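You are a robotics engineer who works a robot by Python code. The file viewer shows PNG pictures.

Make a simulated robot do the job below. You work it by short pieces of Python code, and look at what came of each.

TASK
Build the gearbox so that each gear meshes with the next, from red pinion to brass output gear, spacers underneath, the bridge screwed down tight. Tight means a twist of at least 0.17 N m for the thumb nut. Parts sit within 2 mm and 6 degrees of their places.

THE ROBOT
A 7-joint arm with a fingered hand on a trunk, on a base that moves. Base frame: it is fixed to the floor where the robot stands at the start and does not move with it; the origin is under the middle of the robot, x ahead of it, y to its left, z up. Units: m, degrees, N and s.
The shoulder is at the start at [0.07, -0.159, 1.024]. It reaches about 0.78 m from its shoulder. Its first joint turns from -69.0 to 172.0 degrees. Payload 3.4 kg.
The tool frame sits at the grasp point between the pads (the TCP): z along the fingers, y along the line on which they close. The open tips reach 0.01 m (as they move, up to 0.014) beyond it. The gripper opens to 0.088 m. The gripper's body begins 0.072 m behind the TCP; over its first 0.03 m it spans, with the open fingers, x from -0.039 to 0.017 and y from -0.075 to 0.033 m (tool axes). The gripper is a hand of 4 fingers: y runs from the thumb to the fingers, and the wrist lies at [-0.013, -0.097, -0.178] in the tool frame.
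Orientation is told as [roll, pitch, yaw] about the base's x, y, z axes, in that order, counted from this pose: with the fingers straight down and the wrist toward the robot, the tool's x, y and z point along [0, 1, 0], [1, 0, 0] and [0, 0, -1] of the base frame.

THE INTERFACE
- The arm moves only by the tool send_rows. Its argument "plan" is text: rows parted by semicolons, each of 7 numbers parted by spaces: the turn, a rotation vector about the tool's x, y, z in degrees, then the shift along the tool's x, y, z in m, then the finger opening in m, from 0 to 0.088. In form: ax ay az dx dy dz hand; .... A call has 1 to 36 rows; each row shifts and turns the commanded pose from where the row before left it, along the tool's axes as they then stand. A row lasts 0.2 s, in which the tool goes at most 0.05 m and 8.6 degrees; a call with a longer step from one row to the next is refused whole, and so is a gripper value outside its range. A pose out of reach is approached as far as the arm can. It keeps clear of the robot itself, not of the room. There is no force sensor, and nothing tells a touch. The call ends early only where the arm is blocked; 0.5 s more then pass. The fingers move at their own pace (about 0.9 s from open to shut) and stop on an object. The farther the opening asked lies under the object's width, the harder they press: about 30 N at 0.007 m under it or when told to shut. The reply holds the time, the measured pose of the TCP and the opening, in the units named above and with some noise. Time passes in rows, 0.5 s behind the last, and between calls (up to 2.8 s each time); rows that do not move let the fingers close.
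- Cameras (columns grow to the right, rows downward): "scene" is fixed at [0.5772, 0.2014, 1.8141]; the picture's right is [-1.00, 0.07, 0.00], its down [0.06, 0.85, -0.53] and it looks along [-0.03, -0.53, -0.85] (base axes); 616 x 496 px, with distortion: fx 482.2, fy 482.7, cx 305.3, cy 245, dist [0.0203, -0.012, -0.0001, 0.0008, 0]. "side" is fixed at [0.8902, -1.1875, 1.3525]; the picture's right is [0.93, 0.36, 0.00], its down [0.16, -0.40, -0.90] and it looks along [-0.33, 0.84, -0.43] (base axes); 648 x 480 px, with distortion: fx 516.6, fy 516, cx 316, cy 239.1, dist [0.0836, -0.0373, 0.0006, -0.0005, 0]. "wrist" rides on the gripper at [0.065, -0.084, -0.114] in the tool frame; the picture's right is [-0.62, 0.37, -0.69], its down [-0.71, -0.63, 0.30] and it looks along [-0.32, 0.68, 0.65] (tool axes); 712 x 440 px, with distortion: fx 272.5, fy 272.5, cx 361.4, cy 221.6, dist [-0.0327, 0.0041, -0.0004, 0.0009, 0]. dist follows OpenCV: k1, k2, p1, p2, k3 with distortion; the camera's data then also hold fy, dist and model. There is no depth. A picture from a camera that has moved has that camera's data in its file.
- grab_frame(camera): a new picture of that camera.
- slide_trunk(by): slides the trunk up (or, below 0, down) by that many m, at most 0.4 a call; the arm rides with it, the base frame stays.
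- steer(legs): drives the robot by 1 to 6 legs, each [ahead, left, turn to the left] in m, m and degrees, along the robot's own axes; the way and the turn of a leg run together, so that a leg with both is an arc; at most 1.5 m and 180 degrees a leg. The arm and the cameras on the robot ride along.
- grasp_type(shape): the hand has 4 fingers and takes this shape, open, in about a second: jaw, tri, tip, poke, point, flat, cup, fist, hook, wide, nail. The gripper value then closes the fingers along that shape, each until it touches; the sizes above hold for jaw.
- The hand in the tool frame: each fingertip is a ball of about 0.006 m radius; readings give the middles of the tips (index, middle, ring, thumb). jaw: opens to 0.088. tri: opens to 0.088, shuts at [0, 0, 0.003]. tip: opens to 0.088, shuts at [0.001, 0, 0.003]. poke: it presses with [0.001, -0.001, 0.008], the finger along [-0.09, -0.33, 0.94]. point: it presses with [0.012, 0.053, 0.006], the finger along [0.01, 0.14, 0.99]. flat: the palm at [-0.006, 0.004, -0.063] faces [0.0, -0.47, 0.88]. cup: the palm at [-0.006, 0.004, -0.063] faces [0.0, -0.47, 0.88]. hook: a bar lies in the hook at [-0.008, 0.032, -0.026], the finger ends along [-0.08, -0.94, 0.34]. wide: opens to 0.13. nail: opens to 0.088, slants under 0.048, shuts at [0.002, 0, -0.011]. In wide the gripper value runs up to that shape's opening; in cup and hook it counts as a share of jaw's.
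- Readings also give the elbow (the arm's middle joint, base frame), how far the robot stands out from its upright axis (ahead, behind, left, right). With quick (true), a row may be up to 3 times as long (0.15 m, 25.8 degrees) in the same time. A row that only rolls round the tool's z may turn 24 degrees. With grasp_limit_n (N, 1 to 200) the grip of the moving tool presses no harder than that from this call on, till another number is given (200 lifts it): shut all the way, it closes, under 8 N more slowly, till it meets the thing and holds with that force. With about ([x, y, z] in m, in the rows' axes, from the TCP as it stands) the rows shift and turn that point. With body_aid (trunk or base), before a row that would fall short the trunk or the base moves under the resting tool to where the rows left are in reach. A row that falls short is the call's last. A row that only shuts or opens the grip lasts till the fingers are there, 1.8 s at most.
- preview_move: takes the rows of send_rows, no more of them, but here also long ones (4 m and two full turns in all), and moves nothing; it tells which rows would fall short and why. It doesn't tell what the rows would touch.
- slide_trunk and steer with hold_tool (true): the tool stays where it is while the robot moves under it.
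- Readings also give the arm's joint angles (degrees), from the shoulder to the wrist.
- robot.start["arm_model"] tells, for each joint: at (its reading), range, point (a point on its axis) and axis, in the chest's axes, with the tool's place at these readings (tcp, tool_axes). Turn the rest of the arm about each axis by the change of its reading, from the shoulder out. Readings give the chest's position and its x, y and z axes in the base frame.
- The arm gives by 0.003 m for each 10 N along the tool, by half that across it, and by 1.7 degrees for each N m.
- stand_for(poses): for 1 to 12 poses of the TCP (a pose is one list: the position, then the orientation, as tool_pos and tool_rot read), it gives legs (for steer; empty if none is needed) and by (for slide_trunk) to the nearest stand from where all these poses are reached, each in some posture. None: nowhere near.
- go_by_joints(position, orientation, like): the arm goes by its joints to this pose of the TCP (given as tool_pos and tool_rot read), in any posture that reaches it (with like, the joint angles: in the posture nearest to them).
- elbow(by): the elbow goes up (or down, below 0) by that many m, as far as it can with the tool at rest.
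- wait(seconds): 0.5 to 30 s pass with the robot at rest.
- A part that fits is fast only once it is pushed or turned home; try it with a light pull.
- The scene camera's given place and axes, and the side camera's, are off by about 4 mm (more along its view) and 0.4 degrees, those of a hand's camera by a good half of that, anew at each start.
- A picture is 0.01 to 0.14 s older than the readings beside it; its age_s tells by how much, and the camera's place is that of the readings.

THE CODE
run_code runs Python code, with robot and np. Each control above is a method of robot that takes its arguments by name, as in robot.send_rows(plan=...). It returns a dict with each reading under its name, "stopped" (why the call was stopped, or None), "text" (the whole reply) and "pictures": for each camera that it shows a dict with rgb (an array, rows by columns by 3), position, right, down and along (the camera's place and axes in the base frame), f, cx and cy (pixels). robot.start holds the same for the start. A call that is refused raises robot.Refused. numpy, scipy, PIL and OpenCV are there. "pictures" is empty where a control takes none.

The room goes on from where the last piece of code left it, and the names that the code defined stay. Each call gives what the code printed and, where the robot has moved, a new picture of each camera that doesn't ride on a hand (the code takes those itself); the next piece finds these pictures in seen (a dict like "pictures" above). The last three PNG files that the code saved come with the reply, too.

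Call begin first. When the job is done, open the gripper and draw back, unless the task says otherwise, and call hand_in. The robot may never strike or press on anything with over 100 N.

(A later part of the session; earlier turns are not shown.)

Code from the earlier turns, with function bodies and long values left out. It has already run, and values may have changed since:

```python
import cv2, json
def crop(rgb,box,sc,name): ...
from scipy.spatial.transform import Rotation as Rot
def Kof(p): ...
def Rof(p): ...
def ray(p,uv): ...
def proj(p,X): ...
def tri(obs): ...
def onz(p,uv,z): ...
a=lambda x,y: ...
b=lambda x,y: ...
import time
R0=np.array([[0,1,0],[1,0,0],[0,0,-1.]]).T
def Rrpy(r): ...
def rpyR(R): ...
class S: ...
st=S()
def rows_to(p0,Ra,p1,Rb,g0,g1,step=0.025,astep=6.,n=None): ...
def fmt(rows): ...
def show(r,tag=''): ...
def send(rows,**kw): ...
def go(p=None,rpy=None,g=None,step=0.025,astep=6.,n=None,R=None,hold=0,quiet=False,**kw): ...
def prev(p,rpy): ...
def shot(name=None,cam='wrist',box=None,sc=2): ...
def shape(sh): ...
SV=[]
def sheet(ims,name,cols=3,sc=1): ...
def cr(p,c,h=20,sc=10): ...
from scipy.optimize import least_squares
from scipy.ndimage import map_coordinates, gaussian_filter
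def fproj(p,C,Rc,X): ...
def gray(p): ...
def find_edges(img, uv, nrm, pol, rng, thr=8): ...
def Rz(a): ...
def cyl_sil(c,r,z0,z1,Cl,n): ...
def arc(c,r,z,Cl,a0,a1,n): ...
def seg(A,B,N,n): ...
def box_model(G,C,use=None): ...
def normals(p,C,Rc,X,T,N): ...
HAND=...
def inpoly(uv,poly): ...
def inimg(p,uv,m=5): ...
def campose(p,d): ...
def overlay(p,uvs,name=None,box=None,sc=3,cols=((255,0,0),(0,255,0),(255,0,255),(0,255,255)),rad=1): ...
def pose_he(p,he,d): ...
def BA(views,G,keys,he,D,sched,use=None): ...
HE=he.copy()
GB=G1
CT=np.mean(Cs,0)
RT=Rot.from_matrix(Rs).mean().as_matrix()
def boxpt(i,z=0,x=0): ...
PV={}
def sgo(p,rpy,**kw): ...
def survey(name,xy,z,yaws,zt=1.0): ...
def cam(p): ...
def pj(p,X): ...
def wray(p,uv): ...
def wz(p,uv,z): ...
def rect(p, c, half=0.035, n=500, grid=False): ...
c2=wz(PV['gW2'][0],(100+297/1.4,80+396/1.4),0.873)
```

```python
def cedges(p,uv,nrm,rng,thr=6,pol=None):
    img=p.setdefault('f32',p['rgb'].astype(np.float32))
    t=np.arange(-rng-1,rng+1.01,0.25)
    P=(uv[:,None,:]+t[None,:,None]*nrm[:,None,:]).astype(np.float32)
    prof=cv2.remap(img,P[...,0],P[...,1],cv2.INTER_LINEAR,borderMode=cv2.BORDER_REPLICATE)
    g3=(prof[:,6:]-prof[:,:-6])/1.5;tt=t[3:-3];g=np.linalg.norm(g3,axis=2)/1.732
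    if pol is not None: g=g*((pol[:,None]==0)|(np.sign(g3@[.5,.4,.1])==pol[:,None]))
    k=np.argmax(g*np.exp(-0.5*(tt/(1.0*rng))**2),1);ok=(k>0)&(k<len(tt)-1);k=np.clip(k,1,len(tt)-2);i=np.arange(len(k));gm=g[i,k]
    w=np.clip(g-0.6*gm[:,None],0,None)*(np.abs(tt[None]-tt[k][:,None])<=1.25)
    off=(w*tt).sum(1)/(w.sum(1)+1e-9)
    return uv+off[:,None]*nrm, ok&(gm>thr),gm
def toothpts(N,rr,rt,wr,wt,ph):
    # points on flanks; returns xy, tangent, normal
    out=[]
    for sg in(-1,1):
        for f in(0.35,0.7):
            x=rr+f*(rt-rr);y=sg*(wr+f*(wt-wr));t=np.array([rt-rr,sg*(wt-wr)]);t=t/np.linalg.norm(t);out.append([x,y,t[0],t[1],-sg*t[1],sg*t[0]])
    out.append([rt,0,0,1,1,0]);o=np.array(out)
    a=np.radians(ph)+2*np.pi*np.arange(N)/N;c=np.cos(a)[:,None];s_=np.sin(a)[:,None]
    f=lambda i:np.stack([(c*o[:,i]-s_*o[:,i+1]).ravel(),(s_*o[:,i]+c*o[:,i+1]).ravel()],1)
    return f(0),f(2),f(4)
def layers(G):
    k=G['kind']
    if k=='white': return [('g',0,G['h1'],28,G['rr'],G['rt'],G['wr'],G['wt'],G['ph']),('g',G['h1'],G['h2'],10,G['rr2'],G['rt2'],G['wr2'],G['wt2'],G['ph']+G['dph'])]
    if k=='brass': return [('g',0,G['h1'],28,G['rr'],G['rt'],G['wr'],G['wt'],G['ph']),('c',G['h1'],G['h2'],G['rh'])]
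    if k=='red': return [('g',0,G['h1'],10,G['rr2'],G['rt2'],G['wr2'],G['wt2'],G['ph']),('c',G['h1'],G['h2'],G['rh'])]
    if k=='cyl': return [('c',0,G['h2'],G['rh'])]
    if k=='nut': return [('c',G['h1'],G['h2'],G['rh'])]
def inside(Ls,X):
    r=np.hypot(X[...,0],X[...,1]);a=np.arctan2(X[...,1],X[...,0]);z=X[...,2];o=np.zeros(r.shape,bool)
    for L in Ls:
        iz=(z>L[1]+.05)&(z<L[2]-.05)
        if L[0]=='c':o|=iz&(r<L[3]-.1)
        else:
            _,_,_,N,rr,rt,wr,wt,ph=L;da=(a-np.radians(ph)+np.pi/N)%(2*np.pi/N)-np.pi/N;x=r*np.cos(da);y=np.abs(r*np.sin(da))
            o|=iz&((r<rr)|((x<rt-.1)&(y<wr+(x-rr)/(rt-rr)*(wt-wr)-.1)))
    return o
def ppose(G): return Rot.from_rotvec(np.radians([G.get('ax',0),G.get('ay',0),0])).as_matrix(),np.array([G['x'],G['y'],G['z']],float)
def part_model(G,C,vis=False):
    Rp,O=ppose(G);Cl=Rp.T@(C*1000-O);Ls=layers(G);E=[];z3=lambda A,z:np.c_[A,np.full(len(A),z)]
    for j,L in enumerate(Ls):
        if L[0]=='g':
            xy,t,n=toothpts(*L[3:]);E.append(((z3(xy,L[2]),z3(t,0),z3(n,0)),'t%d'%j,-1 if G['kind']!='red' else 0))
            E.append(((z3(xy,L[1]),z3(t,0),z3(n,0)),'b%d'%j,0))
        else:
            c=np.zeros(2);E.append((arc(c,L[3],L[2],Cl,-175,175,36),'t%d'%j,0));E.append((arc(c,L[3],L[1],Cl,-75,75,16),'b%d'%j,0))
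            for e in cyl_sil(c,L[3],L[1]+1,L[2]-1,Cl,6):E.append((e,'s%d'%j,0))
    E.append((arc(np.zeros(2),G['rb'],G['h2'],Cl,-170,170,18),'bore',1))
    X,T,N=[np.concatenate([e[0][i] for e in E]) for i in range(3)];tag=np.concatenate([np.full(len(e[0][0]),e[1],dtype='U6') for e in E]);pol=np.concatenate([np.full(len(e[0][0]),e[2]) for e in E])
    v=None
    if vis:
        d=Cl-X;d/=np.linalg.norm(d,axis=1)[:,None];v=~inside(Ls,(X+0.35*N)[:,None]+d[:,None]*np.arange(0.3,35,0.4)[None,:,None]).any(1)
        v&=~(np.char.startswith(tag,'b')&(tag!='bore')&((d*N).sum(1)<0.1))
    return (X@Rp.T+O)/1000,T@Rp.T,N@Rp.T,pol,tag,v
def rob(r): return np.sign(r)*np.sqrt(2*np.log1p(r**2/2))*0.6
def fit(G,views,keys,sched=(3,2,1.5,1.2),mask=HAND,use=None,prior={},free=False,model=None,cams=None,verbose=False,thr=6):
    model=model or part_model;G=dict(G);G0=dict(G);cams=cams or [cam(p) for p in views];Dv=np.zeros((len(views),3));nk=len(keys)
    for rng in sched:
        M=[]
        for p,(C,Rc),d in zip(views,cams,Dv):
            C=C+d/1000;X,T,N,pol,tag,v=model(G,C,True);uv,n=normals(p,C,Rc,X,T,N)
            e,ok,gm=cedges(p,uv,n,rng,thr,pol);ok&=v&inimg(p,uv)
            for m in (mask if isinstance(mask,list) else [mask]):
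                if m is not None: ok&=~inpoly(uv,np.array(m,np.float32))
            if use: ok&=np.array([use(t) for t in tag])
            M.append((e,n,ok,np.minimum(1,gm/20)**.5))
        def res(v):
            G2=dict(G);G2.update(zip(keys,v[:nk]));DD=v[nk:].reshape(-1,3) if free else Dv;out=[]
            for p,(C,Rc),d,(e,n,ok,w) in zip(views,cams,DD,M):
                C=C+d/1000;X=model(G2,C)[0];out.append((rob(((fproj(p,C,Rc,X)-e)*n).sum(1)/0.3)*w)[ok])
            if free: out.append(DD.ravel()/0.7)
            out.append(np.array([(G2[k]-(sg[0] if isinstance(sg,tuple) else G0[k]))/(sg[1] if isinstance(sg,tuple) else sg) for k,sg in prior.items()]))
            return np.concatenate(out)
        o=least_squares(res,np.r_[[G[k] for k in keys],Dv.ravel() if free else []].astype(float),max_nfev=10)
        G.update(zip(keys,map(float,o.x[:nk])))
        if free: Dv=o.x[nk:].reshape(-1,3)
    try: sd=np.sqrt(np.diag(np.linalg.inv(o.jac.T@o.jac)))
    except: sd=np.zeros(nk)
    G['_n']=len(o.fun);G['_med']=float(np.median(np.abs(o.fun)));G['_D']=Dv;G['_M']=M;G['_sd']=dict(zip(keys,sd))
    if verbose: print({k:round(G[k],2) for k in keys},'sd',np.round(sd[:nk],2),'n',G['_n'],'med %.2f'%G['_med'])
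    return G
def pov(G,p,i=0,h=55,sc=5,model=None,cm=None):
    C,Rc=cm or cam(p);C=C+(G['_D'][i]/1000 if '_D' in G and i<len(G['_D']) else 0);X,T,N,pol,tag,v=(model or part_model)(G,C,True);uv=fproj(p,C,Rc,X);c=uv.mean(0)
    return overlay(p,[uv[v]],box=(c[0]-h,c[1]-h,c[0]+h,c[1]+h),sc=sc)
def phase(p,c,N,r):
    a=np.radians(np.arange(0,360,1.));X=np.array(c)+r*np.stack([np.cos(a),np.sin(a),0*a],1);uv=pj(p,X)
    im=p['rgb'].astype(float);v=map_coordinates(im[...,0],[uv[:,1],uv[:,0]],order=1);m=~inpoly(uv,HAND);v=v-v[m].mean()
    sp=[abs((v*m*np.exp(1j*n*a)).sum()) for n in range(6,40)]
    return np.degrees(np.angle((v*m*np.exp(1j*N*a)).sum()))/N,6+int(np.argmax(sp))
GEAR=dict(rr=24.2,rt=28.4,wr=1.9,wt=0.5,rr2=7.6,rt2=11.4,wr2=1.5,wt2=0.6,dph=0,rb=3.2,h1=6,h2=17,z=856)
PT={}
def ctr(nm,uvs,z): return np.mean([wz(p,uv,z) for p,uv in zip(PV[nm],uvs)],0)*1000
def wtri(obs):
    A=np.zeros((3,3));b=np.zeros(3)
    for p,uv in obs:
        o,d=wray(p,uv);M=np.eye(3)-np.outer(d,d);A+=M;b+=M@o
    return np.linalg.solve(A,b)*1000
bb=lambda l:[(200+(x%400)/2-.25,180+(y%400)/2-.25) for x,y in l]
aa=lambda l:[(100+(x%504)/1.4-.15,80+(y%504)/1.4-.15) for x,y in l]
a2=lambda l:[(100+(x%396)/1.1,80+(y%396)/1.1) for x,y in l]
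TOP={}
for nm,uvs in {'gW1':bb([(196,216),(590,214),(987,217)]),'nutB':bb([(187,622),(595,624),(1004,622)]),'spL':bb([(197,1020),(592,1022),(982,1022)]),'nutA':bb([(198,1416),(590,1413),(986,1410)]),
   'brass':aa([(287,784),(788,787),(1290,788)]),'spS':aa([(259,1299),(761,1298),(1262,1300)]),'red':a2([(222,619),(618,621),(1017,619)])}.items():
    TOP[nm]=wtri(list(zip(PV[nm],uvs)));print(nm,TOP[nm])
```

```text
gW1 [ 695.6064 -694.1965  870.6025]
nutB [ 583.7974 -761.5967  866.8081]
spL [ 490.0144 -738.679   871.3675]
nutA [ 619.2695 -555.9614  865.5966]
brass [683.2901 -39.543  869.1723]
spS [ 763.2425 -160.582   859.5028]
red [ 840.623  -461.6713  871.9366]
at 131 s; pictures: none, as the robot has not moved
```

```python
ims=[]
def init(nm,kind,**kw):
    G=dict(GEAR,kind=kind,x=TOP[nm][0],y=TOP[nm][1]);G.update(kw);G['z']=TOP[nm][2]-G['h2'];return G
for nm,kind in(('gW1','white'),('brass','brass')):
    G=init(nm,kind,h1=6,h2=18,rh=8.3)
    for dz in (-2,0,2): print([phase(p,np.array([G['x'],G['y'],G['z']+G['h1']+dz])/1000,28,0.0265) for p in PV[nm]])
    G['ph']=phase(PV[nm][1],np.array([G['x'],G['y'],G['z']+G['h1']])/1000,28,0.0265)[0]
    if kind=='white': G['dph']=phase(PV[nm][1],TOP[nm]/1000,10,0.0098)[0]-G['ph']
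    G=fit(G,PV[nm],['x','y','z','ph','h2'],(2,1.5),free=True,use=lambda t:t in('t0','bore'),verbose=True)
    G=fit(G,PV[nm],['x','y','z','ph','h1','h2','rb','rt','wr','wt']+(['dph','rt2','wr2','wt2'] if kind=='white' else ['rh']),(2,1.5,1.2,1.2),free=True,verbose=True);PT[nm]=G
    ims+=[pov(G,p,i,50,5) for i,p in enumerate(PV[nm])]
sheet(ims,'a.png',3)
ims=[]
G=init('red','red',h1=7,h2=21,rh=7.7,rb=4.2);G['ph']=phase(PV['red'][1],np.array([G['x'],G['y'],G['z']+G['h1']])/1000,10,0.0098)[0]
PT['red']=fit(G,PV['red'],['x','y','z','ph','h1','h2','rb','rh','rt2','wr2','wt2'],(2,1.5,1.2,1.2),free=True,verbose=True)
for nm,h in(('spS',9),('spL',20)):
    PT[nm]=fit(init(nm,'cyl',h2=h,rh=6.3),PV[nm],['x','y','z','h2','rb','rh'],(2,1.5,1.2,1.2),free=True,verbose=True,thr=3)
for nm in('nutA','nutB'):
    PT[nm]=fit(init(nm,'nut',h1=6,h2=15,rh=12.5,rb=3),PV[nm],['x','y','z','h1','rb','rh'],(2,1.5,1.2,1.2),free=True,verbose=True)
for nm in('red','spS','spL','nutA'): ims+=[pov(PT[nm],p,i,25,8) for i,p in enumerate(PV[nm])]
sheet(ims,'b.png',3)
```

```text
[(np.float64(-2.385164410429767), 26), (np.float64(0.08694536517366135), 27), (np.float64(0.4143445195992152), 27)]
[(np.float64(-4.829579801382324), 27), (np.float64(3.4539417936619015), 27), (np.float64(6.313502233764898), 27)]
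[(np.float64(4.987914787792058), 27), (np.float64(5.121451880363581), 28), (np.float64(-5.992723867182051), 27)]
{'x': 695.05, 'y': -690.82, 'z': 860.17, 'ph': 3.59, 'h2': 16.18} sd [0.41 0.45 0.55 0.11 0.25] n 366 med 0.73
{'x': 695.53, 'y': -694.8, 'z': 852.38, 'ph': 5.61, 'h1': 7.42, 'h2': 17.49, 'rb': 2.88, 'rt': 28.94, 'wr': 2.47, 'wt': 0.94, 'dph': -17.54, 'rt2': 11.77, 'wr2': 1.62, 'wt2': 1.07} sd [0.43 0.98 1.81 0.09 0.26 0.3  0.07 0.28 0.13 0.09 0.31 0.15 0.16 0.15] n 574 med 0.52
[(np.float64(-1.8556396224252967), 26), (np.float64(-0.47065500921861), 26), (np.float64(0.9030406082345063), 26)]
[(np.float64(-2.216077795898063), 27), (np.float64(-0.724262683370454), 27), (np.float64(-4.8068801812043755), 27)]
[(np.float64(4.864499247080225), 27), (np.float64(6.251182812874236), 27), (np.float64(-5.225324006385304), 28)]
{'x': 679.76, 'y': -37.01, 'z': 857.14, 'ph': -0.4, 'h2': 18.79} sd [0.45 0.44 0.61 0.1  0.2 ] n 354 med 0.85
{'x': 682.87, 'y': -39.33, 'z': 848.57, 'ph': -0.48, 'h1': 8.51, 'h2': 21.38, 'rb': 2.77, 'rt': 28.03, 'wr': 2.52, 'wt': 1.55, 'rh': 7.8} sd [0.73 0.62 1.52 0.1  0.27 0.32 0.07 0.24 0.14 0.12 0.08] n 585 med 0.66
{'x': 841.16, 'y': -461.51, 'z': 850.43, 'ph': 2.45, 'h1': 8.22, 'h2': 21.18, 'rb': 3.94, 'rh': 7.36, 'rt2': 11.55, 'wr2': 1.75, 'wt2': 0.98} sd [0.47 0.82 1.5  0.26 0.2  0.25 0.06 0.07 0.12 0.13 0.12] n 376 med 0.19
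{'x': 763.25, 'y': -160.51, 'z': 850.03, 'h2': 9.86, 'rb': 2.78, 'rh': 6.38} sd [0.73 0.61 1.63 0.21 0.06 0.06] n 249 med 0.13
{'x': 489.94, 'y': -739.12, 'z': 849.93, 'h2': 20.72, 'rb': 2.85, 'rh': 6.29} sd [0.6  0.87 1.84 0.29 0.07 0.07] n 244 med 0.17
{'x': 619.35, 'y': -555.83, 'z': 850.56, 'h1': 5.55, 'rb': 3.14, 'rh': 11.94} sd [0.42 0.83 1.4  0.26 0.07 0.1 ] n 249 med 0.23
{'x': 583.69, 'y': -761.99, 'z': 851.25, 'h1': 5.51, 'rb': 3.19, 'rh': 11.87} sd [0.55 0.9  1.61 0.26 0.06 0.12] n 249 med 0.25
at 131 s; pictures: a.png, b.png
```

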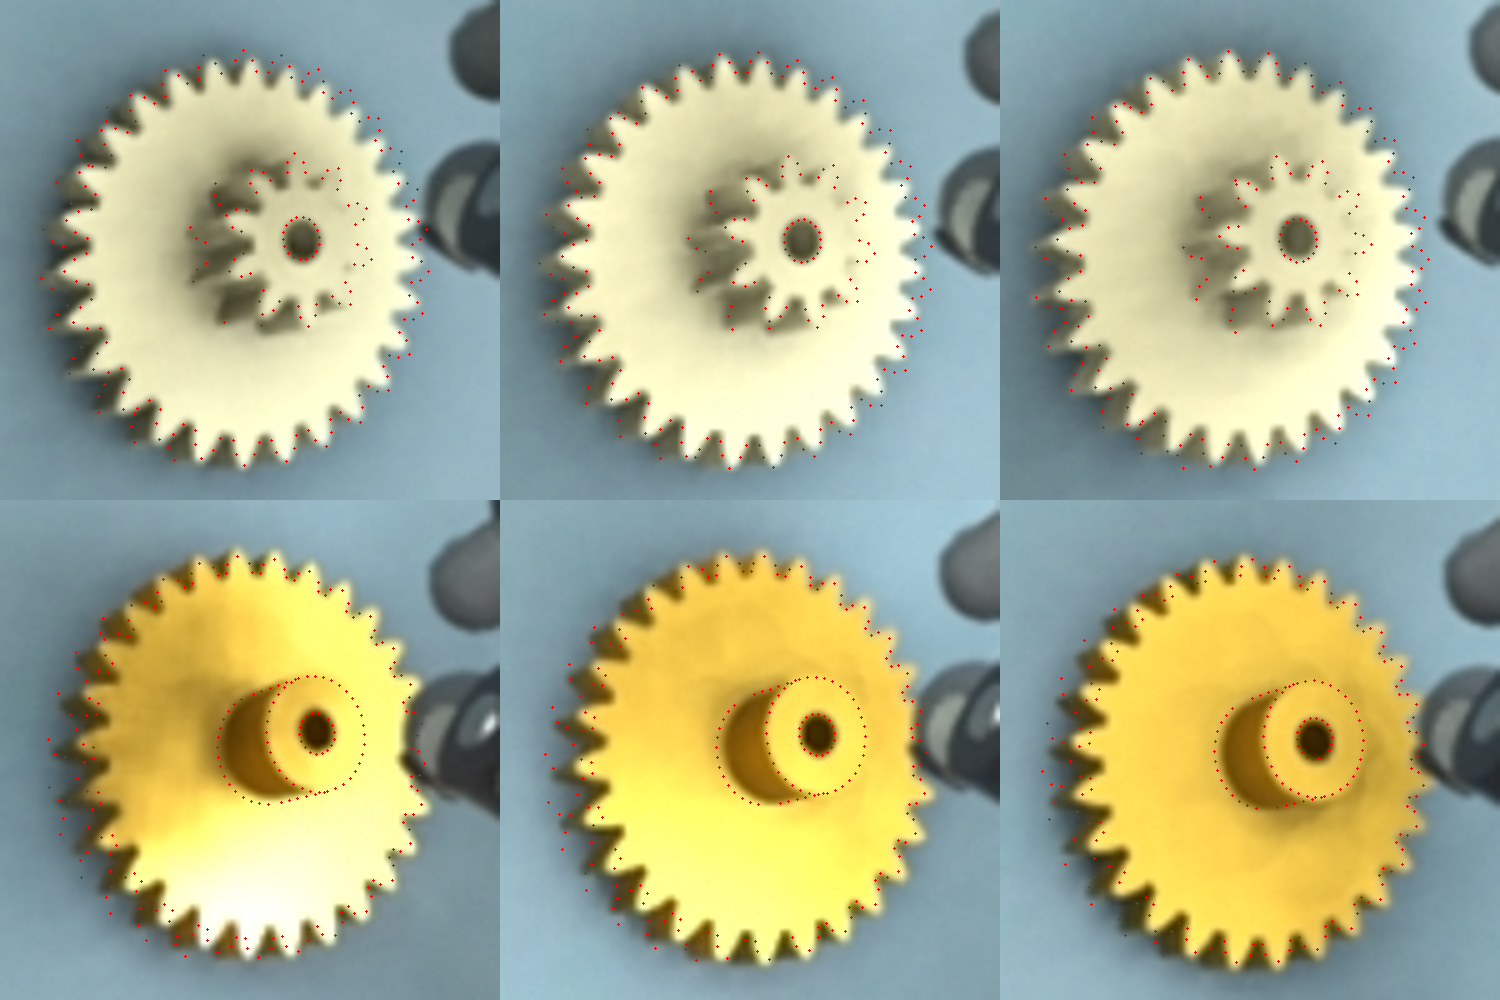

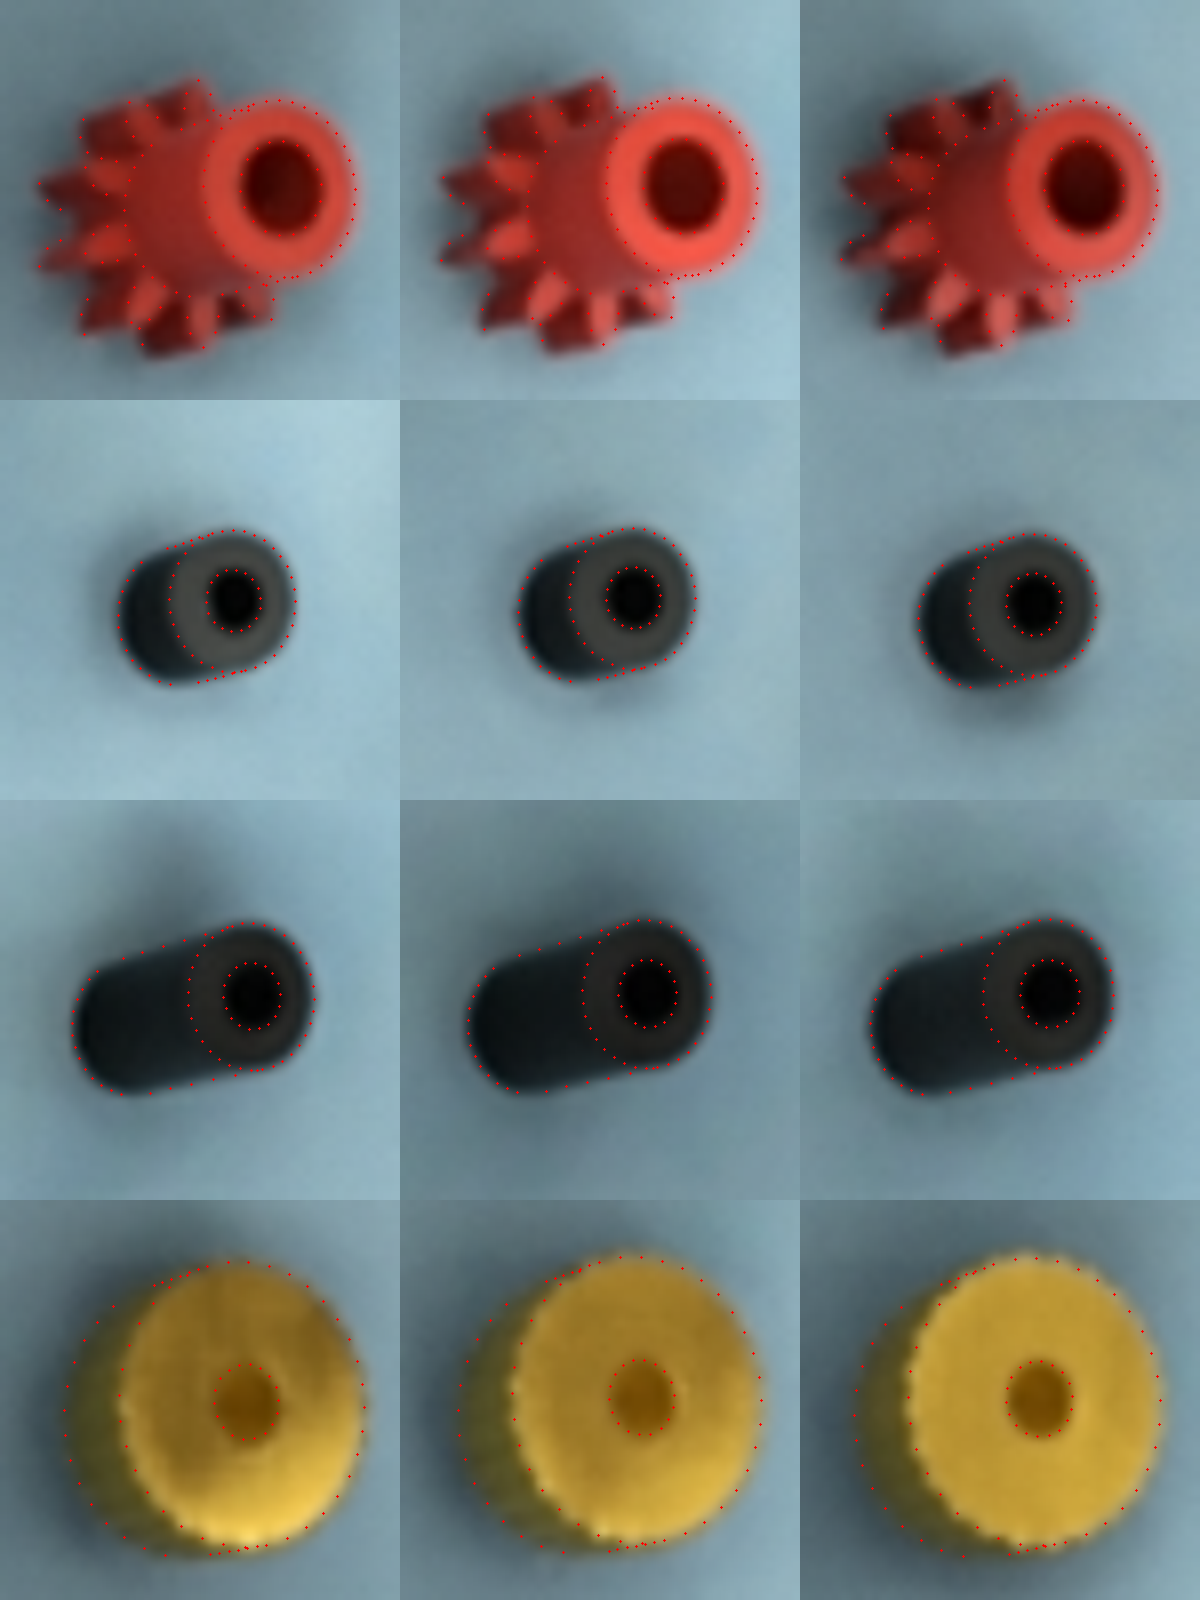

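```python
NB=27
def layers(G):
    k=G['kind']
    if k=='white': return [('g',0,G['h1'],NB,G['rr'],G['rt'],G['wr'],G['wt'],G['ph']),('g',G['h1'],G['h2'],10,G['rr2'],G['rt2'],G['wr2'],G['wt2'],G['ph']+G['dph'])]
    if k=='brass': return [('g',0,G['h1'],NB,G['rr'],G['rt'],G['wr'],G['wt'],G['ph']),('c',G['h1'],G['h2'],G['rh'])]
    if k=='red': return [('g',0,G['h1'],10,G['rr2'],G['rt2'],G['wr2'],G['wt2'],G['ph']),('c',G['h1'],G['h2'],G['rh'])]
    if k=='cyl': return [('c',0,G['h2'],G['rh'])]
    if k=='nut': return [('c',G['h1'],G['h2'],G['rh'])]
ims=[]
TOP['gW2']=wz(PV['gW2'][1],(100+(868-504)/1.4,80+379/1.4),0.870)*1000
PV['gW2b']=[PV['gW2'][1]];TOP['gW2b']=TOP['gW2'];TOP['gW2a']=wz(PV['gW2'][0],(100+297/1.4,80+396/1.4),0.870)*1000;PV['gW2a']=[PV['gW2'][0]]
for nm,kind in(('gW1','white'),('brass','brass'),('gW2a','white'),('gW2b','white')):
    G=init(nm,kind,h1=7,h2=19.5,rh=7.8,wr=2.2,wt=0.8,wr2=1.75,wt2=0.9,rt2=11.6);G['z']=850.3
    p=PV[nm][len(PV[nm])//2]
    G['ph']=phase(p,np.array([G['x'],G['y'],G['z']+G['h1']])/1000,NB,0.0265)[0]
    if kind=='white': G['dph']=phase(p,TOP[nm]/1000,10,0.0098)[0]-G['ph']
    G=fit(G,PV[nm],['x','y','ph','h2'],(2,1.5),free=True,use=lambda t:t in('t0','bore'))
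    G=fit(G,PV[nm],['x','y','ph','h1','h2','rb','rt','wr','wt']+(['dph','rt2','wr2','wt2'] if kind=='white' else ['rh']),(2,1.5,1.2,1.2),free=True,verbose=True);PT[nm]=G
    ims+=[pov(G,p,i,50,5) for i,p in enumerate(PV[nm])][:2]
sheet(ims,'a.png',3)
# bridge
def bridge_model(G,C,vis=False):
    Rp=Rot.from_euler('xyz',[G.get('ax',0),G.get('ay',0),G['yaw']],degrees=True).as_matrix();O=np.array([G['x'],G['y'],G['z']]);Cl=Rp.T@(C*1000-O);E=[];w,l,h=G['w'],G['l'],G['h']
    for A,B,N,n in (([-w,-l],[-w,l],[-1,0],50),([w,-l],[w,l],[1,0],50),([-w,l],[w,l],[0,1],8),([-w,-l],[w,-l],[0,-1],8)):
        front=(Cl[:2]-np.array(A))@N>0;z=-h if front else 0
        E.append((seg(A+[z],B+[z],N+[0],n),'out'))
    for i,y in enumerate([G['a'],1.5*G['d'],.5*G['d'],-.5*G['d'],-1.5*G['d'],-G['a']]):
        E.append((arc(np.array([0,y]),G['r0'] if i in(0,5) else G['r1'],0,Cl,-170,170,14),'h%d'%i))
    X,T,N=[np.concatenate([e[0][i] for e in E]) for i in range(3)];tag=np.concatenate([np.full(len(e[0][0]),e[1],dtype='U6') for e in E])
    return (X@Rp.T+O)/1000,T@Rp.T,N@Rp.T,np.zeros(len(X)),tag,np.ones(len(X),bool)
B=PV['bridge'];a3=lambda x,y:(100+(x%396)/1.1,80+(y%396)/1.1)
h0=wtri([(B[0],a3(153,167)),(B[1],a3(522,209))]);h5=wtri([(B[0],a3(327,345)),(B[2],a3(1036,234)),(B[3],a3(1418,264)),(PV['red'][0],a3(117,526)),(PV['red'][2],a3(884,712))]);print(h0,h5,np.linalg.norm(h0-h5))
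m=(h0+h5)/2;G=dict(x=m[0],y=m[1],z=m[2],yaw=-np.degrees(np.arctan2(h0[0]-h5[0],h0[1]-h5[1])),w=11,l=107,h=5,a=95.2,d=36.68,r0=3.5,r1=3.5)
VB=B+PV['red']
G=fit(G,VB,['x','y','z','yaw','w','l','h','a','d','r0','r1'],(4,2.5,1.5,1.2),free=True,model=bridge_model,verbose=True);PT['bridge']=G
sheet([pov(G,p,i,130,3,model=bridge_model) for i,p in enumerate(VB[:4])],'b.png',2)
```

```text
{'x': 695.62, 'y': -694.55, 'ph': 2.86, 'h1': 7.76, 'h2': 19.65, 'rb': 2.89, 'rt': 28.53, 'wr': 2.38, 'wt': 0.81, 'dph': -14.87, 'rt2': 11.52, 'wr2': 1.72, 'wt2': 0.91} sd [0.41 0.46 0.05 0.2  0.2  0.05 0.08 0.08 0.07 0.25 0.08 0.12 0.11] n 677 med 0.17
{'x': 683.39, 'y': -39.78, 'ph': 1.05, 'h1': 7.4, 'h2': 18.73, 'rb': 2.81, 'rt': 28.58, 'wr': 2.4, 'wt': 0.87, 'rh': 7.92} sd [0.44 0.43 0.05 0.13 0.15 0.05 0.08 0.08 0.07 0.04] n 673 med 0.22
{'x': 541.07, 'y': -110.51, 'ph': 1.55, 'h1': 7.43, 'h2': 19.39, 'rb': 2.85, 'rt': 28.76, 'wr': 2.48, 'wt': 0.79, 'dph': 13.15, 'rt2': 11.65, 'wr2': 1.83, 'wt2': 0.9} sd [0.8  0.75 0.08 0.25 0.25 0.08 0.14 0.12 0.1  0.36 0.13 0.18 0.17] n 239 med 0.16
{'x': 535.7, 'y': -126.42, 'ph': 1.3, 'h1': 7.89, 'h2': 19.86, 'rb': 2.72, 'rt': 28.63, 'wr': 2.37, 'wt': 0.87, 'dph': 13.24, 'rt2': 11.56, 'wr2': 1.81, 'wt2': 0.94} sd [0.75 0.9  0.09 0.22 0.23 0.1  0.15 0.14 0.12 0.51 0.19 0.25 0.24] n 230 med 0.15
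[ 852.4256 -191.5808  866.3305] [ 840.254  -383.3359  866.3219] 192.1409592689089
{'x': 846.88, 'y': -287.13, 'z': 866.44, 'yaw': -3.89, 'w': 11.98, 'l': 110.13, 'h': 0.33, 'a': 96.18, 'd': 37.08, 'r0': 3.22, 'r1': 3.25} sd [0.3  0.27 0.54 0.02 0.04 0.3  0.14 0.26 0.1  0.03 0.02] n 891 med 0.22
at 131 s; pictures: a.png, b.png
```

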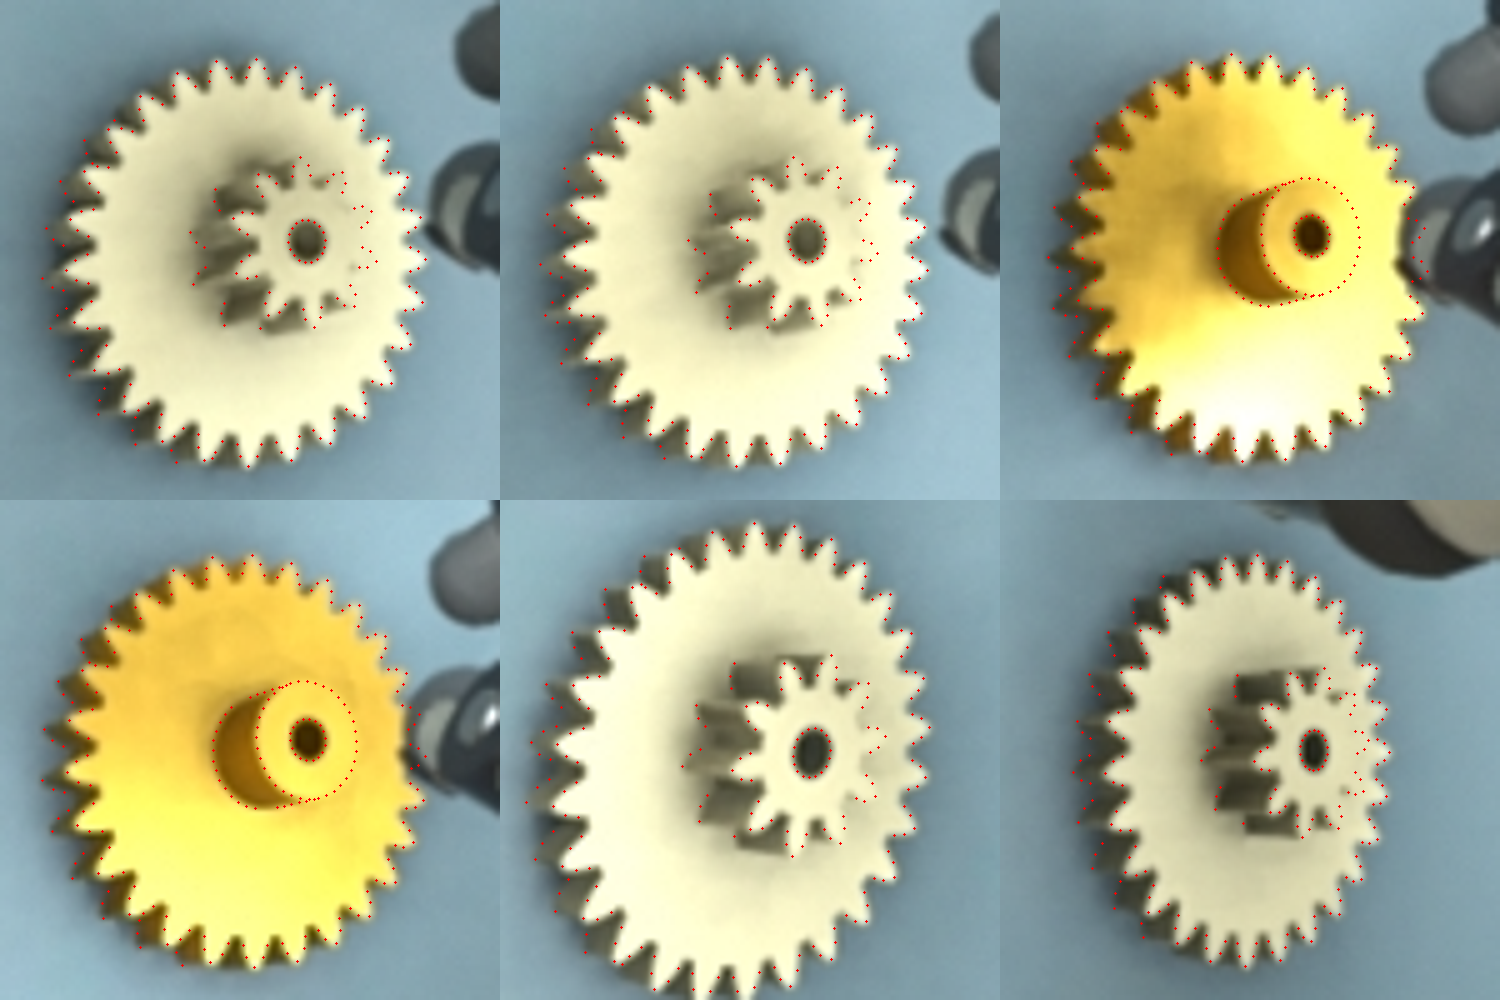

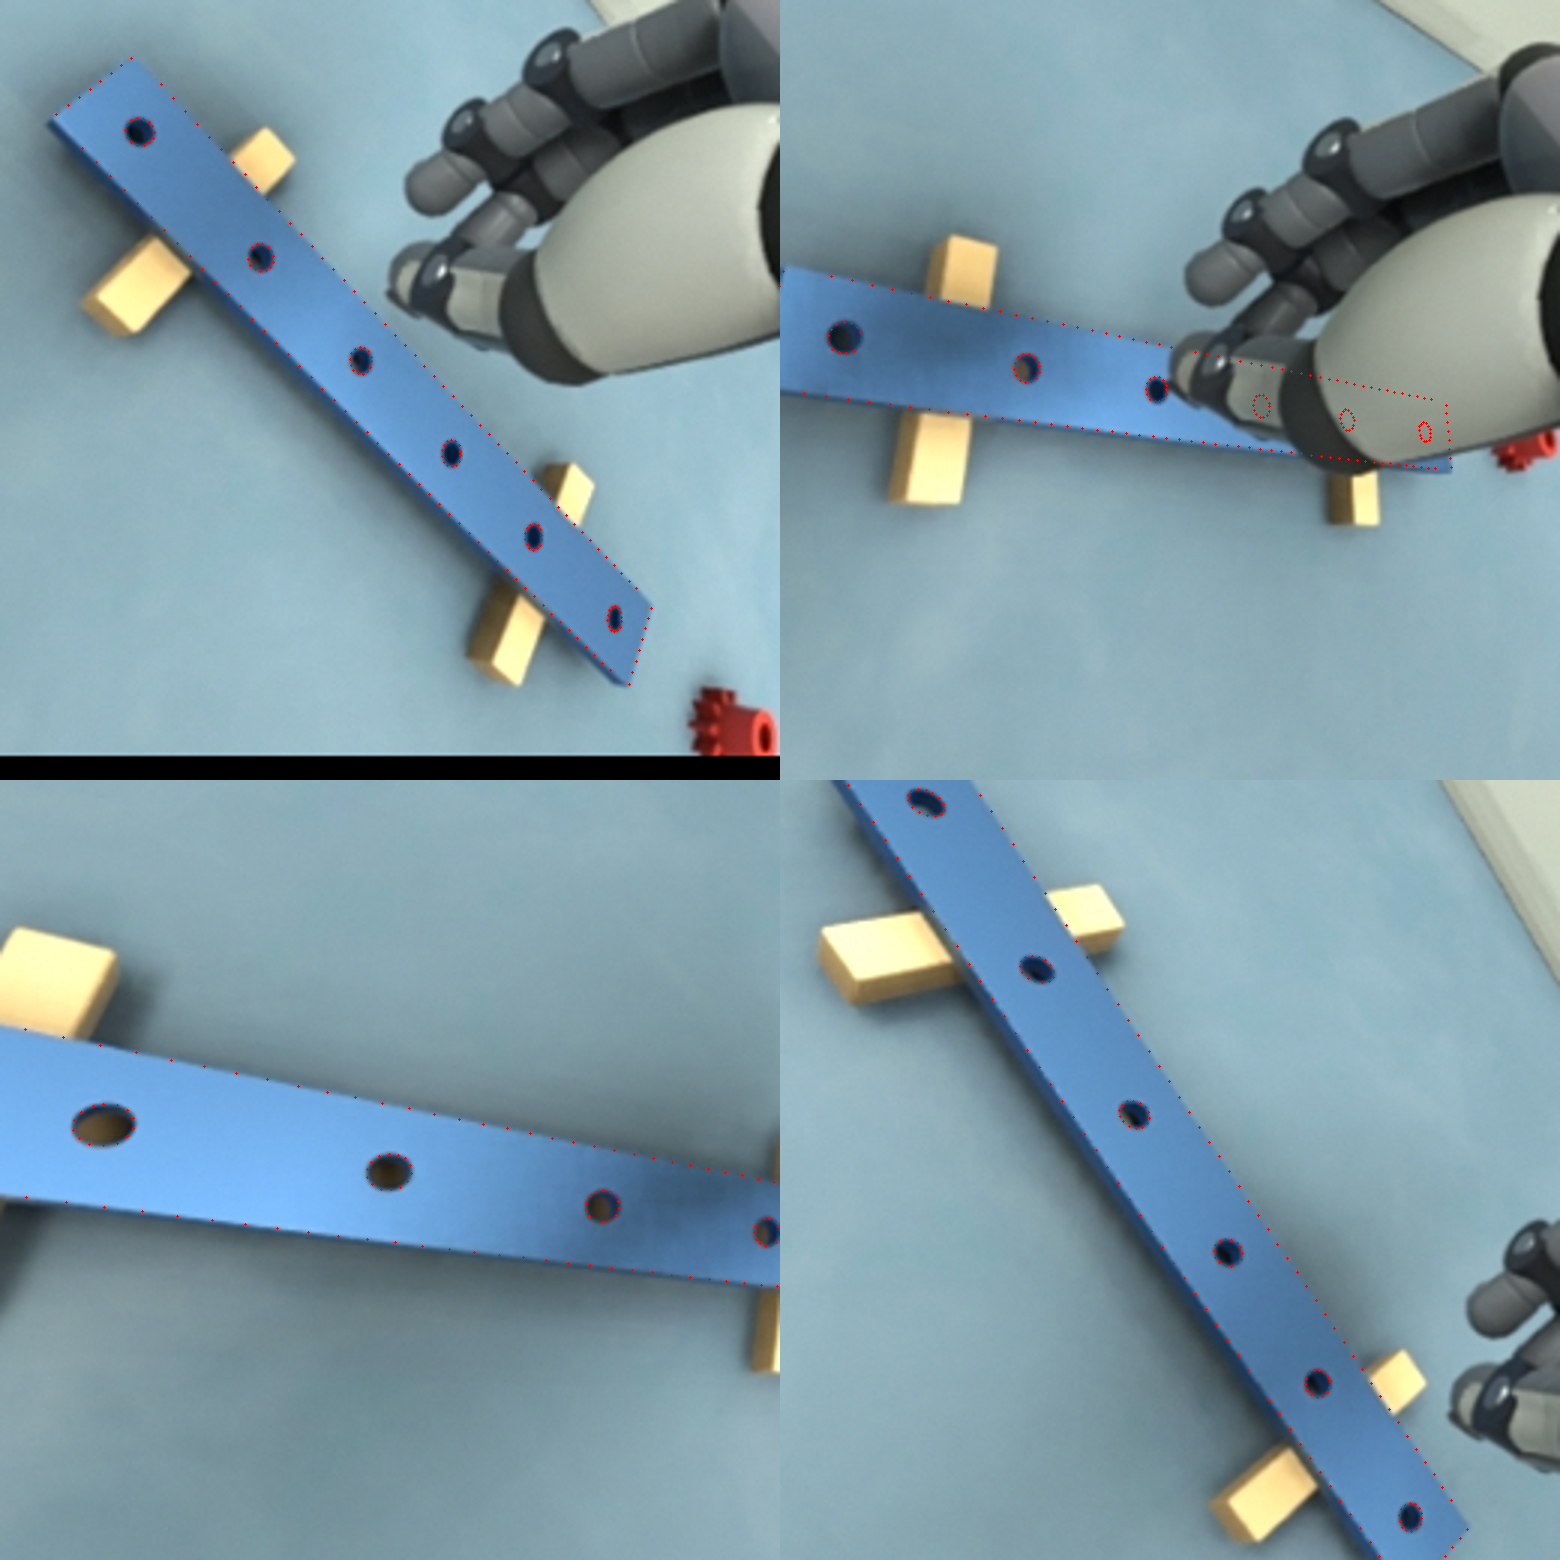

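```python
def boxm(G,C,vis=False):
    X,T,N,pol,bi,tag=box_model(G,C);return X,T,N,pol,tag,np.ones(len(X),bool),bi
def bridge_model(G,C,vis=False):
    Rp=Rot.from_euler('xyz',[G.get('ax',0),G.get('ay',0),G['yaw']],degrees=True).as_matrix();O=np.array([G['x'],G['y'],G['z']]);Cl=Rp.T@(C*1000-O);E=[];w,l,h=G['w'],G['l'],G['h']
    for A,B,N,n in (([-w,-l],[-w,l],[-1,0],50),([w,-l],[w,l],[1,0],50),([-w,l],[w,l],[0,1],8),([-w,-l],[w,-l],[0,-1],8)):
        E.append((seg(A+[0],B+[0],N+[0],n),'out'))
    for i,y in enumerate([G['a'],1.5*G['d'],.5*G['d'],-.5*G['d'],-1.5*G['d'],-G['a']]):
        E.append((arc(np.array([0,y]),G['r0'] if i in(0,5) else G['r1'],0,Cl,-170,170,14),'h%d'%i))
    X,T,N=[np.concatenate([e[0][i] for e in E]) for i in range(3)];tag=np.concatenate([np.full(len(e[0][0]),e[1],dtype='U6') for e in E])
    return (X@Rp.T+O)/1000,T@Rp.T,N@Rp.T,np.where(tag=='out',0,1),tag,np.ones(len(X),bool)
ALLV=SV+[p for k in('gW2','brass','spS','bridge','red','gW1','nutB','spL','nutA') for p in PV[k]]
OBJ={'box':(dict(GB),boxm,['x','y','z','yaw','xa','xb','ya','yb','y0','y1','y2','y3','y4','rs','rm','rp','hs','hm','bias','cs','cm']),
     'bridge':(dict(PT['bridge']),bridge_model,['x','y','z','yaw','w','l','a','d','r0','r1']),
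     'brass':(dict(PT['brass']),part_model,['x','y','z','ph']),'gW1':(dict(PT['gW1']),part_model,['x','y','z','ph']),'red':(dict(PT['red']),part_model,['x','y','z','ph']),
     'spS':(dict(PT['spS']),part_model,['x','y','z']),'spL':(dict(PT['spL']),part_model,['x','y','z']),'nutA':(dict(PT['nutA']),part_model,['x','y','z']),'nutB':(dict(PT['nutB']),part_model,['x','y','z'])}
def jointBA(views,OBJ,sched,he=None,D=None,fs=0.,sig=(0.5,0.09)):
    idx={};n=0
    for k,(G,m,keys) in OBJ.items():
        for kk in keys: idx[k,kk]=n;n+=1
    ih=n;n+=7;iv=n;n+=6*len(views);he=np.zeros(7) if he is None else he.copy();D=np.zeros((len(views),6)) if D is None else D.copy()
    def vp(p,h,d):
        C,Rc=cam(p);q=dict(f=p['f']*(1+h[6]/100),fy=p['fy']*(1+h[6]/100),cx=p['cx'],cy=p['cy'],dist=p['dist'])
        return q,C+Rc@h[:3]/1000+d[:3]/1000,Rot.from_rotvec(np.radians(d[3:])).as_matrix()@Rc@Rot.from_rotvec(np.radians(h[3:6])).as_matrix()
    for rng in sched:
        H=np.zeros((n,n));b=np.zeros(n);allr=[]
        for j,p in enumerate(views):
            q,C,Rc=vp(p,he,D[j])
            for k,(G,m,keys) in OBJ.items():
                o=m(G,C,False);X=o[0];Xc=(X-C)@Rc
                if k not in('box','bridge') and np.linalg.norm(Xc.mean(0))>0.36: continue
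                uv=fproj(q,C,Rc,X);ok=inimg(p,uv)&(Xc[:,2]>0.05)&(np.hypot(Xc[:,0],Xc[:,1])<1.7*Xc[:,2])
                if ok.sum()<15: continue
                o=m(G,C,True);X,T,N,pol,tag,v=o[:6];uv,nn=normals(q,C,Rc,X,T,N);uv=np.clip(uv,-2000,2000)
                e,ok2,gm=find_edges(gray(p),uv,nn,pol,rng,15) if k=='box' else cedges(p,uv,nn,rng,6,pol)
                ok&=ok2&v&~inpoly(uv,HAND)
                if ok.sum()<15: continue
                def rf(G,h,d,X=None):
                    q,C,Rc=vp(p,h,d);oo=m(G,C);r_=((fproj(q,C,Rc,oo[0])-e)*nn).sum(1)
                    if k=='box': r_=r_+oo[6]*G['bias']
                    return r_[ok]
                r0=rf(G,he,D[j]);J=[];ii=[];eps=1e-3
                for kk in keys: J.append((rf({**G,kk:G[kk]+eps},he,D[j])-r0)/eps);ii.append(idx[k,kk])
                for a_ in range(7): h=he.copy();h[a_]+=eps;J.append((rf(G,h,D[j])-r0)/eps);ii.append(ih+a_)
                for a_ in range(6): d=D[j].copy();d[a_]+=eps;J.append((rf(G,he,d)-r0)/eps);ii.append(iv+6*j+a_)
                J=np.array(J).T;w=0.25/0.3**2/(1+(r0/(0.25*rng))**2);H[np.ix_(ii,ii)]+=J.T@(w[:,None]*J);b[ii]-=J.T@(w*r0);allr.append(r0)
        pw=np.r_[np.zeros(ih)+1e-4,1/np.array([2,2,2,.2,.2,.2,.3])**2,np.tile(1/np.array([sig[0]]*3+[sig[1]]*3)**2,len(views))]
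        H+=np.diag(pw);b-=pw*np.r_[np.zeros(ih),he,D.ravel()];x=np.linalg.solve(H,b)
        for (k,kk),i in idx.items(): OBJ[k][0][kk]=float(OBJ[k][0][kk]+x[i])
        he+=x[ih:ih+7];D+=x[iv:].reshape(-1,6);print(rng,np.median(np.abs(np.concatenate(allr))),he,D.std(0))
    print('sd he',np.sqrt(np.diag(np.linalg.inv(H)))[ih:ih+7])
    return he,D
t0=time.time();he2,D2=jointBA(ALLV,OBJ,[3,2.5,2,1.5,1.5,1.5,1.5]);print(time.time()-t0)
for k,(G,m,keys) in OBJ.items(): print(k,{kk:round(G[kk],2) for kk in keys})
```

```text
3 0.6608804186358321 [ 0.0871  0.3413 -0.0949  0.1633 -0.0753 -0.0501 -0.2453] [0.339  0.3358 0.3792 0.0426 0.0489 0.1241]
2.5 0.23731453144296677 [ 0.3351  0.5506 -0.5725  0.22   -0.0972 -0.138  -0.2261] [0.4136 0.3422 0.3706 0.0471 0.0541 0.1201]
2 0.1777893135689573 [ 0.5278  0.6643 -0.9012  0.238  -0.1007 -0.1768 -0.1566] [0.4742 0.3895 0.3349 0.0447 0.0547 0.0919]
1.5 0.15358815574447338 [ 0.6288  0.6637 -1.1104  0.2388 -0.1064 -0.1967 -0.0867] [0.4907 0.4066 0.3076 0.0435 0.051  0.0759]
1.5 0.14524442615064126 [ 0.6781  0.6669 -1.2663  0.2377 -0.1119 -0.2102 -0.0251] [0.5094 0.4256 0.3108 0.0462 0.0488 0.0728]
1.5 0.13933052879374586 [ 0.6808  0.6943 -1.3198  0.2371 -0.1129 -0.2158  0.0051] [0.5228 0.4439 0.3199 0.0479 0.0481 0.0762]
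1.5 0.1365549471069551 [ 0.6732  0.7124 -1.3337  0.2365 -0.1124 -0.2182  0.0157] [0.5281 0.4527 0.3257 0.0486 0.0489 0.0779]
sd he [0.6691 0.3189 0.6312 0.0325 0.0277 0.0293 0.0513]
33.50237774848938
box {'x': 656.26, 'y': -273.99, 'z': 890.0, 'yaw': -3.52, 'xa': -35.56, 'xb': 35.38, 'ya': -110.22, 'yb': 108.6, 'y0': 94.98, 'y1': 54.55, 'y2': 17.59, 'y3': -19.39, 'y4': -56.39, 'rs': 3.03, 'rm': 4.03, 'rp': 5.99, 'hs': 49.82, 'hm': 16.78, 'bias': 0.44, 'cs': 1.54, 'cm': 1.46}
bridge {'x': 845.42, 'y': -286.54, 'z': 867.89, 'yaw': -3.53, 'w': 12.04, 'l': 109.83, 'a': 95.89, 'd': 36.97, 'r0': 3.12, 'r1': 3.14}
brass {'x': 683.37, 'y': -40.58, 'z': 851.21, 'ph': 1.31}
gW1 {'x': 694.52, 'y': -694.25, 'z': 851.44, 'ph': 3.1}
red {'x': 840.14, 'y': -460.82, 'z': 850.73, 'ph': 2.75}
spS {'x': 762.81, 'y': -161.17, 'z': 850.8}
spL {'x': 490.98, 'y': -737.69, 'z': 851.6}
nutA {'x': 618.81, 'y': -556.13, 'z': 851.28}
nutB {'x': 583.06, 'y': -761.61, 'z': 850.94}
at 131 s; pictures: none, as the robot has not moved
```

```python
for p,d in zip(ALLV,D2):
    C,Rc=cam(p);p['C']=C+Rc@he2[:3]/1000+d[:3]/1000;p['Rc']=Rot.from_rotvec(np.radians(d[3:])).as_matrix()@Rc@Rot.from_rotvec(np.radians(he2[3:6])).as_matrix()
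CT=np.mean([p['tR'].T@(p['C']-p['tp']) for p in ALLV],0);RT=Rot.from_matrix([p['tR'].T@p['Rc'] for p in ALLV]).mean().as_matrix()
HE=np.r_[np.mean([Rof(p).T@(p['C']-p['position']) for p in ALLV],0)*1000,np.degrees(Rot.from_matrix([Rof(p).T@p['Rc'] for p in ALLV]).mean().as_rotvec())]
print(CT,HE)
for p in ALLV[::2]:
    Rt=p['Rc']@RT.T;tp=p['C']-Rt@CT
    print(p['cp'],'vis-cmd',np.round((tp-p['cp'])*1000,2),np.round(np.degrees(Rot.from_matrix(Rt@p['cR'].T).as_rotvec()),2))
GB=OBJ['box'][0]
for k in OBJ:
    if k!='box': PT[k]={kk:v for kk,v in OBJ[k][0].items() if kk[0]!='_'}
CV=(R0@CT,R0@RT)  # camera in the upright tool frame V
TZ=850.8
def toV(p,G):
    # part given in world -> V frame of that shot
    C,Rc=cam(p);Rt=Rc@RT.T;tp=C-Rt@CT;Rv=Rt@R0.T;x=Rv.T@(np.array([G['x'],G['y'],G['z']])-tp*1000);G=dict(G,x=x[0],y=x[1],z=x[2])
    yaw=rpyR(Rt)[2]
    for k in('ph','yaw'):
        if k in G:G[k]=G[k]-yaw
    G['ax']=0;G['ay']=0;return G
sgo([0.621,-0.557,0.97],[0,0,-10],quiet=True)
r=sgo([0.839,-0.4608,0.95],[0,0,-10],g=0.032,quiet=True)
r=sgo([0.839,-0.4608,0.895],[0,0,-10],hold=2);print(r['fingertips'])
p=shot()
G=fit(PT['red'],[p],['x','y','ph'],(3,2,1.2),mask=None,verbose=True)
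Gv=toV(p,G);print({k:round(Gv[k],2) for k in 'xyz'})
tv=np.array(r['fingertips'])@R0.T
sheet([pov(G,p,0,50,8),overlay(p,[fproj(p,*CV,tv)],box=(270,210,370,310),sc=8,rad=4)],'a.png',2)
```

```text
[ 0.0615 -0.0848 -0.1162] [ 2.3371  3.0352 -1.4431  0.0457 -0.1267 -0.0413]
[ 0.66 -0.28  1.  ] vis-cmd [0.3  1.37 1.  ] [ 0.09  0.13 -0.06]
[ 0.66  -0.22   0.995] vis-cmd [ 0.64  1.24 -0.41] [-0.26  0.07 -0.11]
[ 0.66 -0.33  1.  ] vis-cmd [-0.81  2.14 -0.67] [ 0.07 -0.33  0.05]
[ 0.66 -0.25  1.  ] vis-cmd [-0.41  1.27 -0.16] [0.08 0.07 0.02]
[ 0.68 -0.33  1.  ] vis-cmd [0.03 0.62 0.64] [-0.02  0.14  0.04]
[ 0.66 -0.33  1.03] vis-cmd [-1.1   0.3   0.94] [ 0.02 -0.21 -0.03]
[ 0.552 -0.058  0.915] vis-cmd [ 0.06 -1.32  1.18] [-0.09 -0.24  0.05]
[ 0.552 -0.058  0.915] vis-cmd [ 0.01 -0.33 -0.17] [-0.02 -0.2   0.02]
[ 0.683 -0.037  0.915] vis-cmd [-0.41 -0.44 -0.4 ] [-0.31 -0.31  0.2 ]
[ 0.763 -0.158  0.93 ] vis-cmd [ 1.05 -1.36 -1.42] [-0.   -0.19  0.29]
[ 0.763 -0.158  0.93 ] vis-cmd [-0.19 -1.3   0.02] [-0.08 -0.2   0.2 ]
[ 0.846 -0.24   0.93 ] vis-cmd [ 0.65 -0.    0.67] [-0.17 -0.11  0.19]
[ 0.842 -0.35   0.93 ] vis-cmd [-0.14 -1.01  0.98] [-0.17 -0.42  0.04]
[ 0.842 -0.459  0.915] vis-cmd [ 0.39 -0.72  1.36] [-0.26 -0.01  0.04]
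[ 0.698 -0.695  0.92 ] vis-cmd [ 0.38 -1.19  1.25] [-0.17 -0.22  0.11]
[ 0.698 -0.695  0.92 ] vis-cmd [0.77 0.04 2.3 ] [ 0.03 -0.1   0.12]
[ 0.587 -0.765  0.915] vis-cmd [1.91 0.3  1.07] [-0.06 -0.26  0.09]
[ 0.494 -0.741  0.925] vis-cmd [ 1.4  -0.38 -0.55] [ 0.25 -0.18  0.15]
[ 0.494 -0.741  0.925] vis-cmd [ 1.85 -0.45 -0.11] [ 0.33 -0.38  0.06]
[ 0.621 -0.557  0.915] vis-cmd [ 0.8  -0.63  0.59] [ 0.06 -0.17  0.16]
 t 137.0 pos [0.8379, -0.4617, 0.8952] rot [0.4, 0.1, -10.1] gap 0.0313 err mm [-1.1 -0.9  0.2] q [115.0, 45.9, 60.2, 79.5, 82.5, 54.8, -131.9] 
[[0.0071, 0.0226, 0.004], [-0.0069, 0.0224, 0.0023], [-0.0205, -0.0054, -0.0474], [-0.0003, -0.0229, 0.0034]]
{'x': 840.18, 'y': -461.43, 'ph': 2.84} sd [0.06 0.06 0.46] n 121 med 0.22
{'x': np.float64(2.06), 'y': np.float64(0.73), 'z': np.float64(-45.24)}
at 137 s; pictures: scene, side, a.png
```

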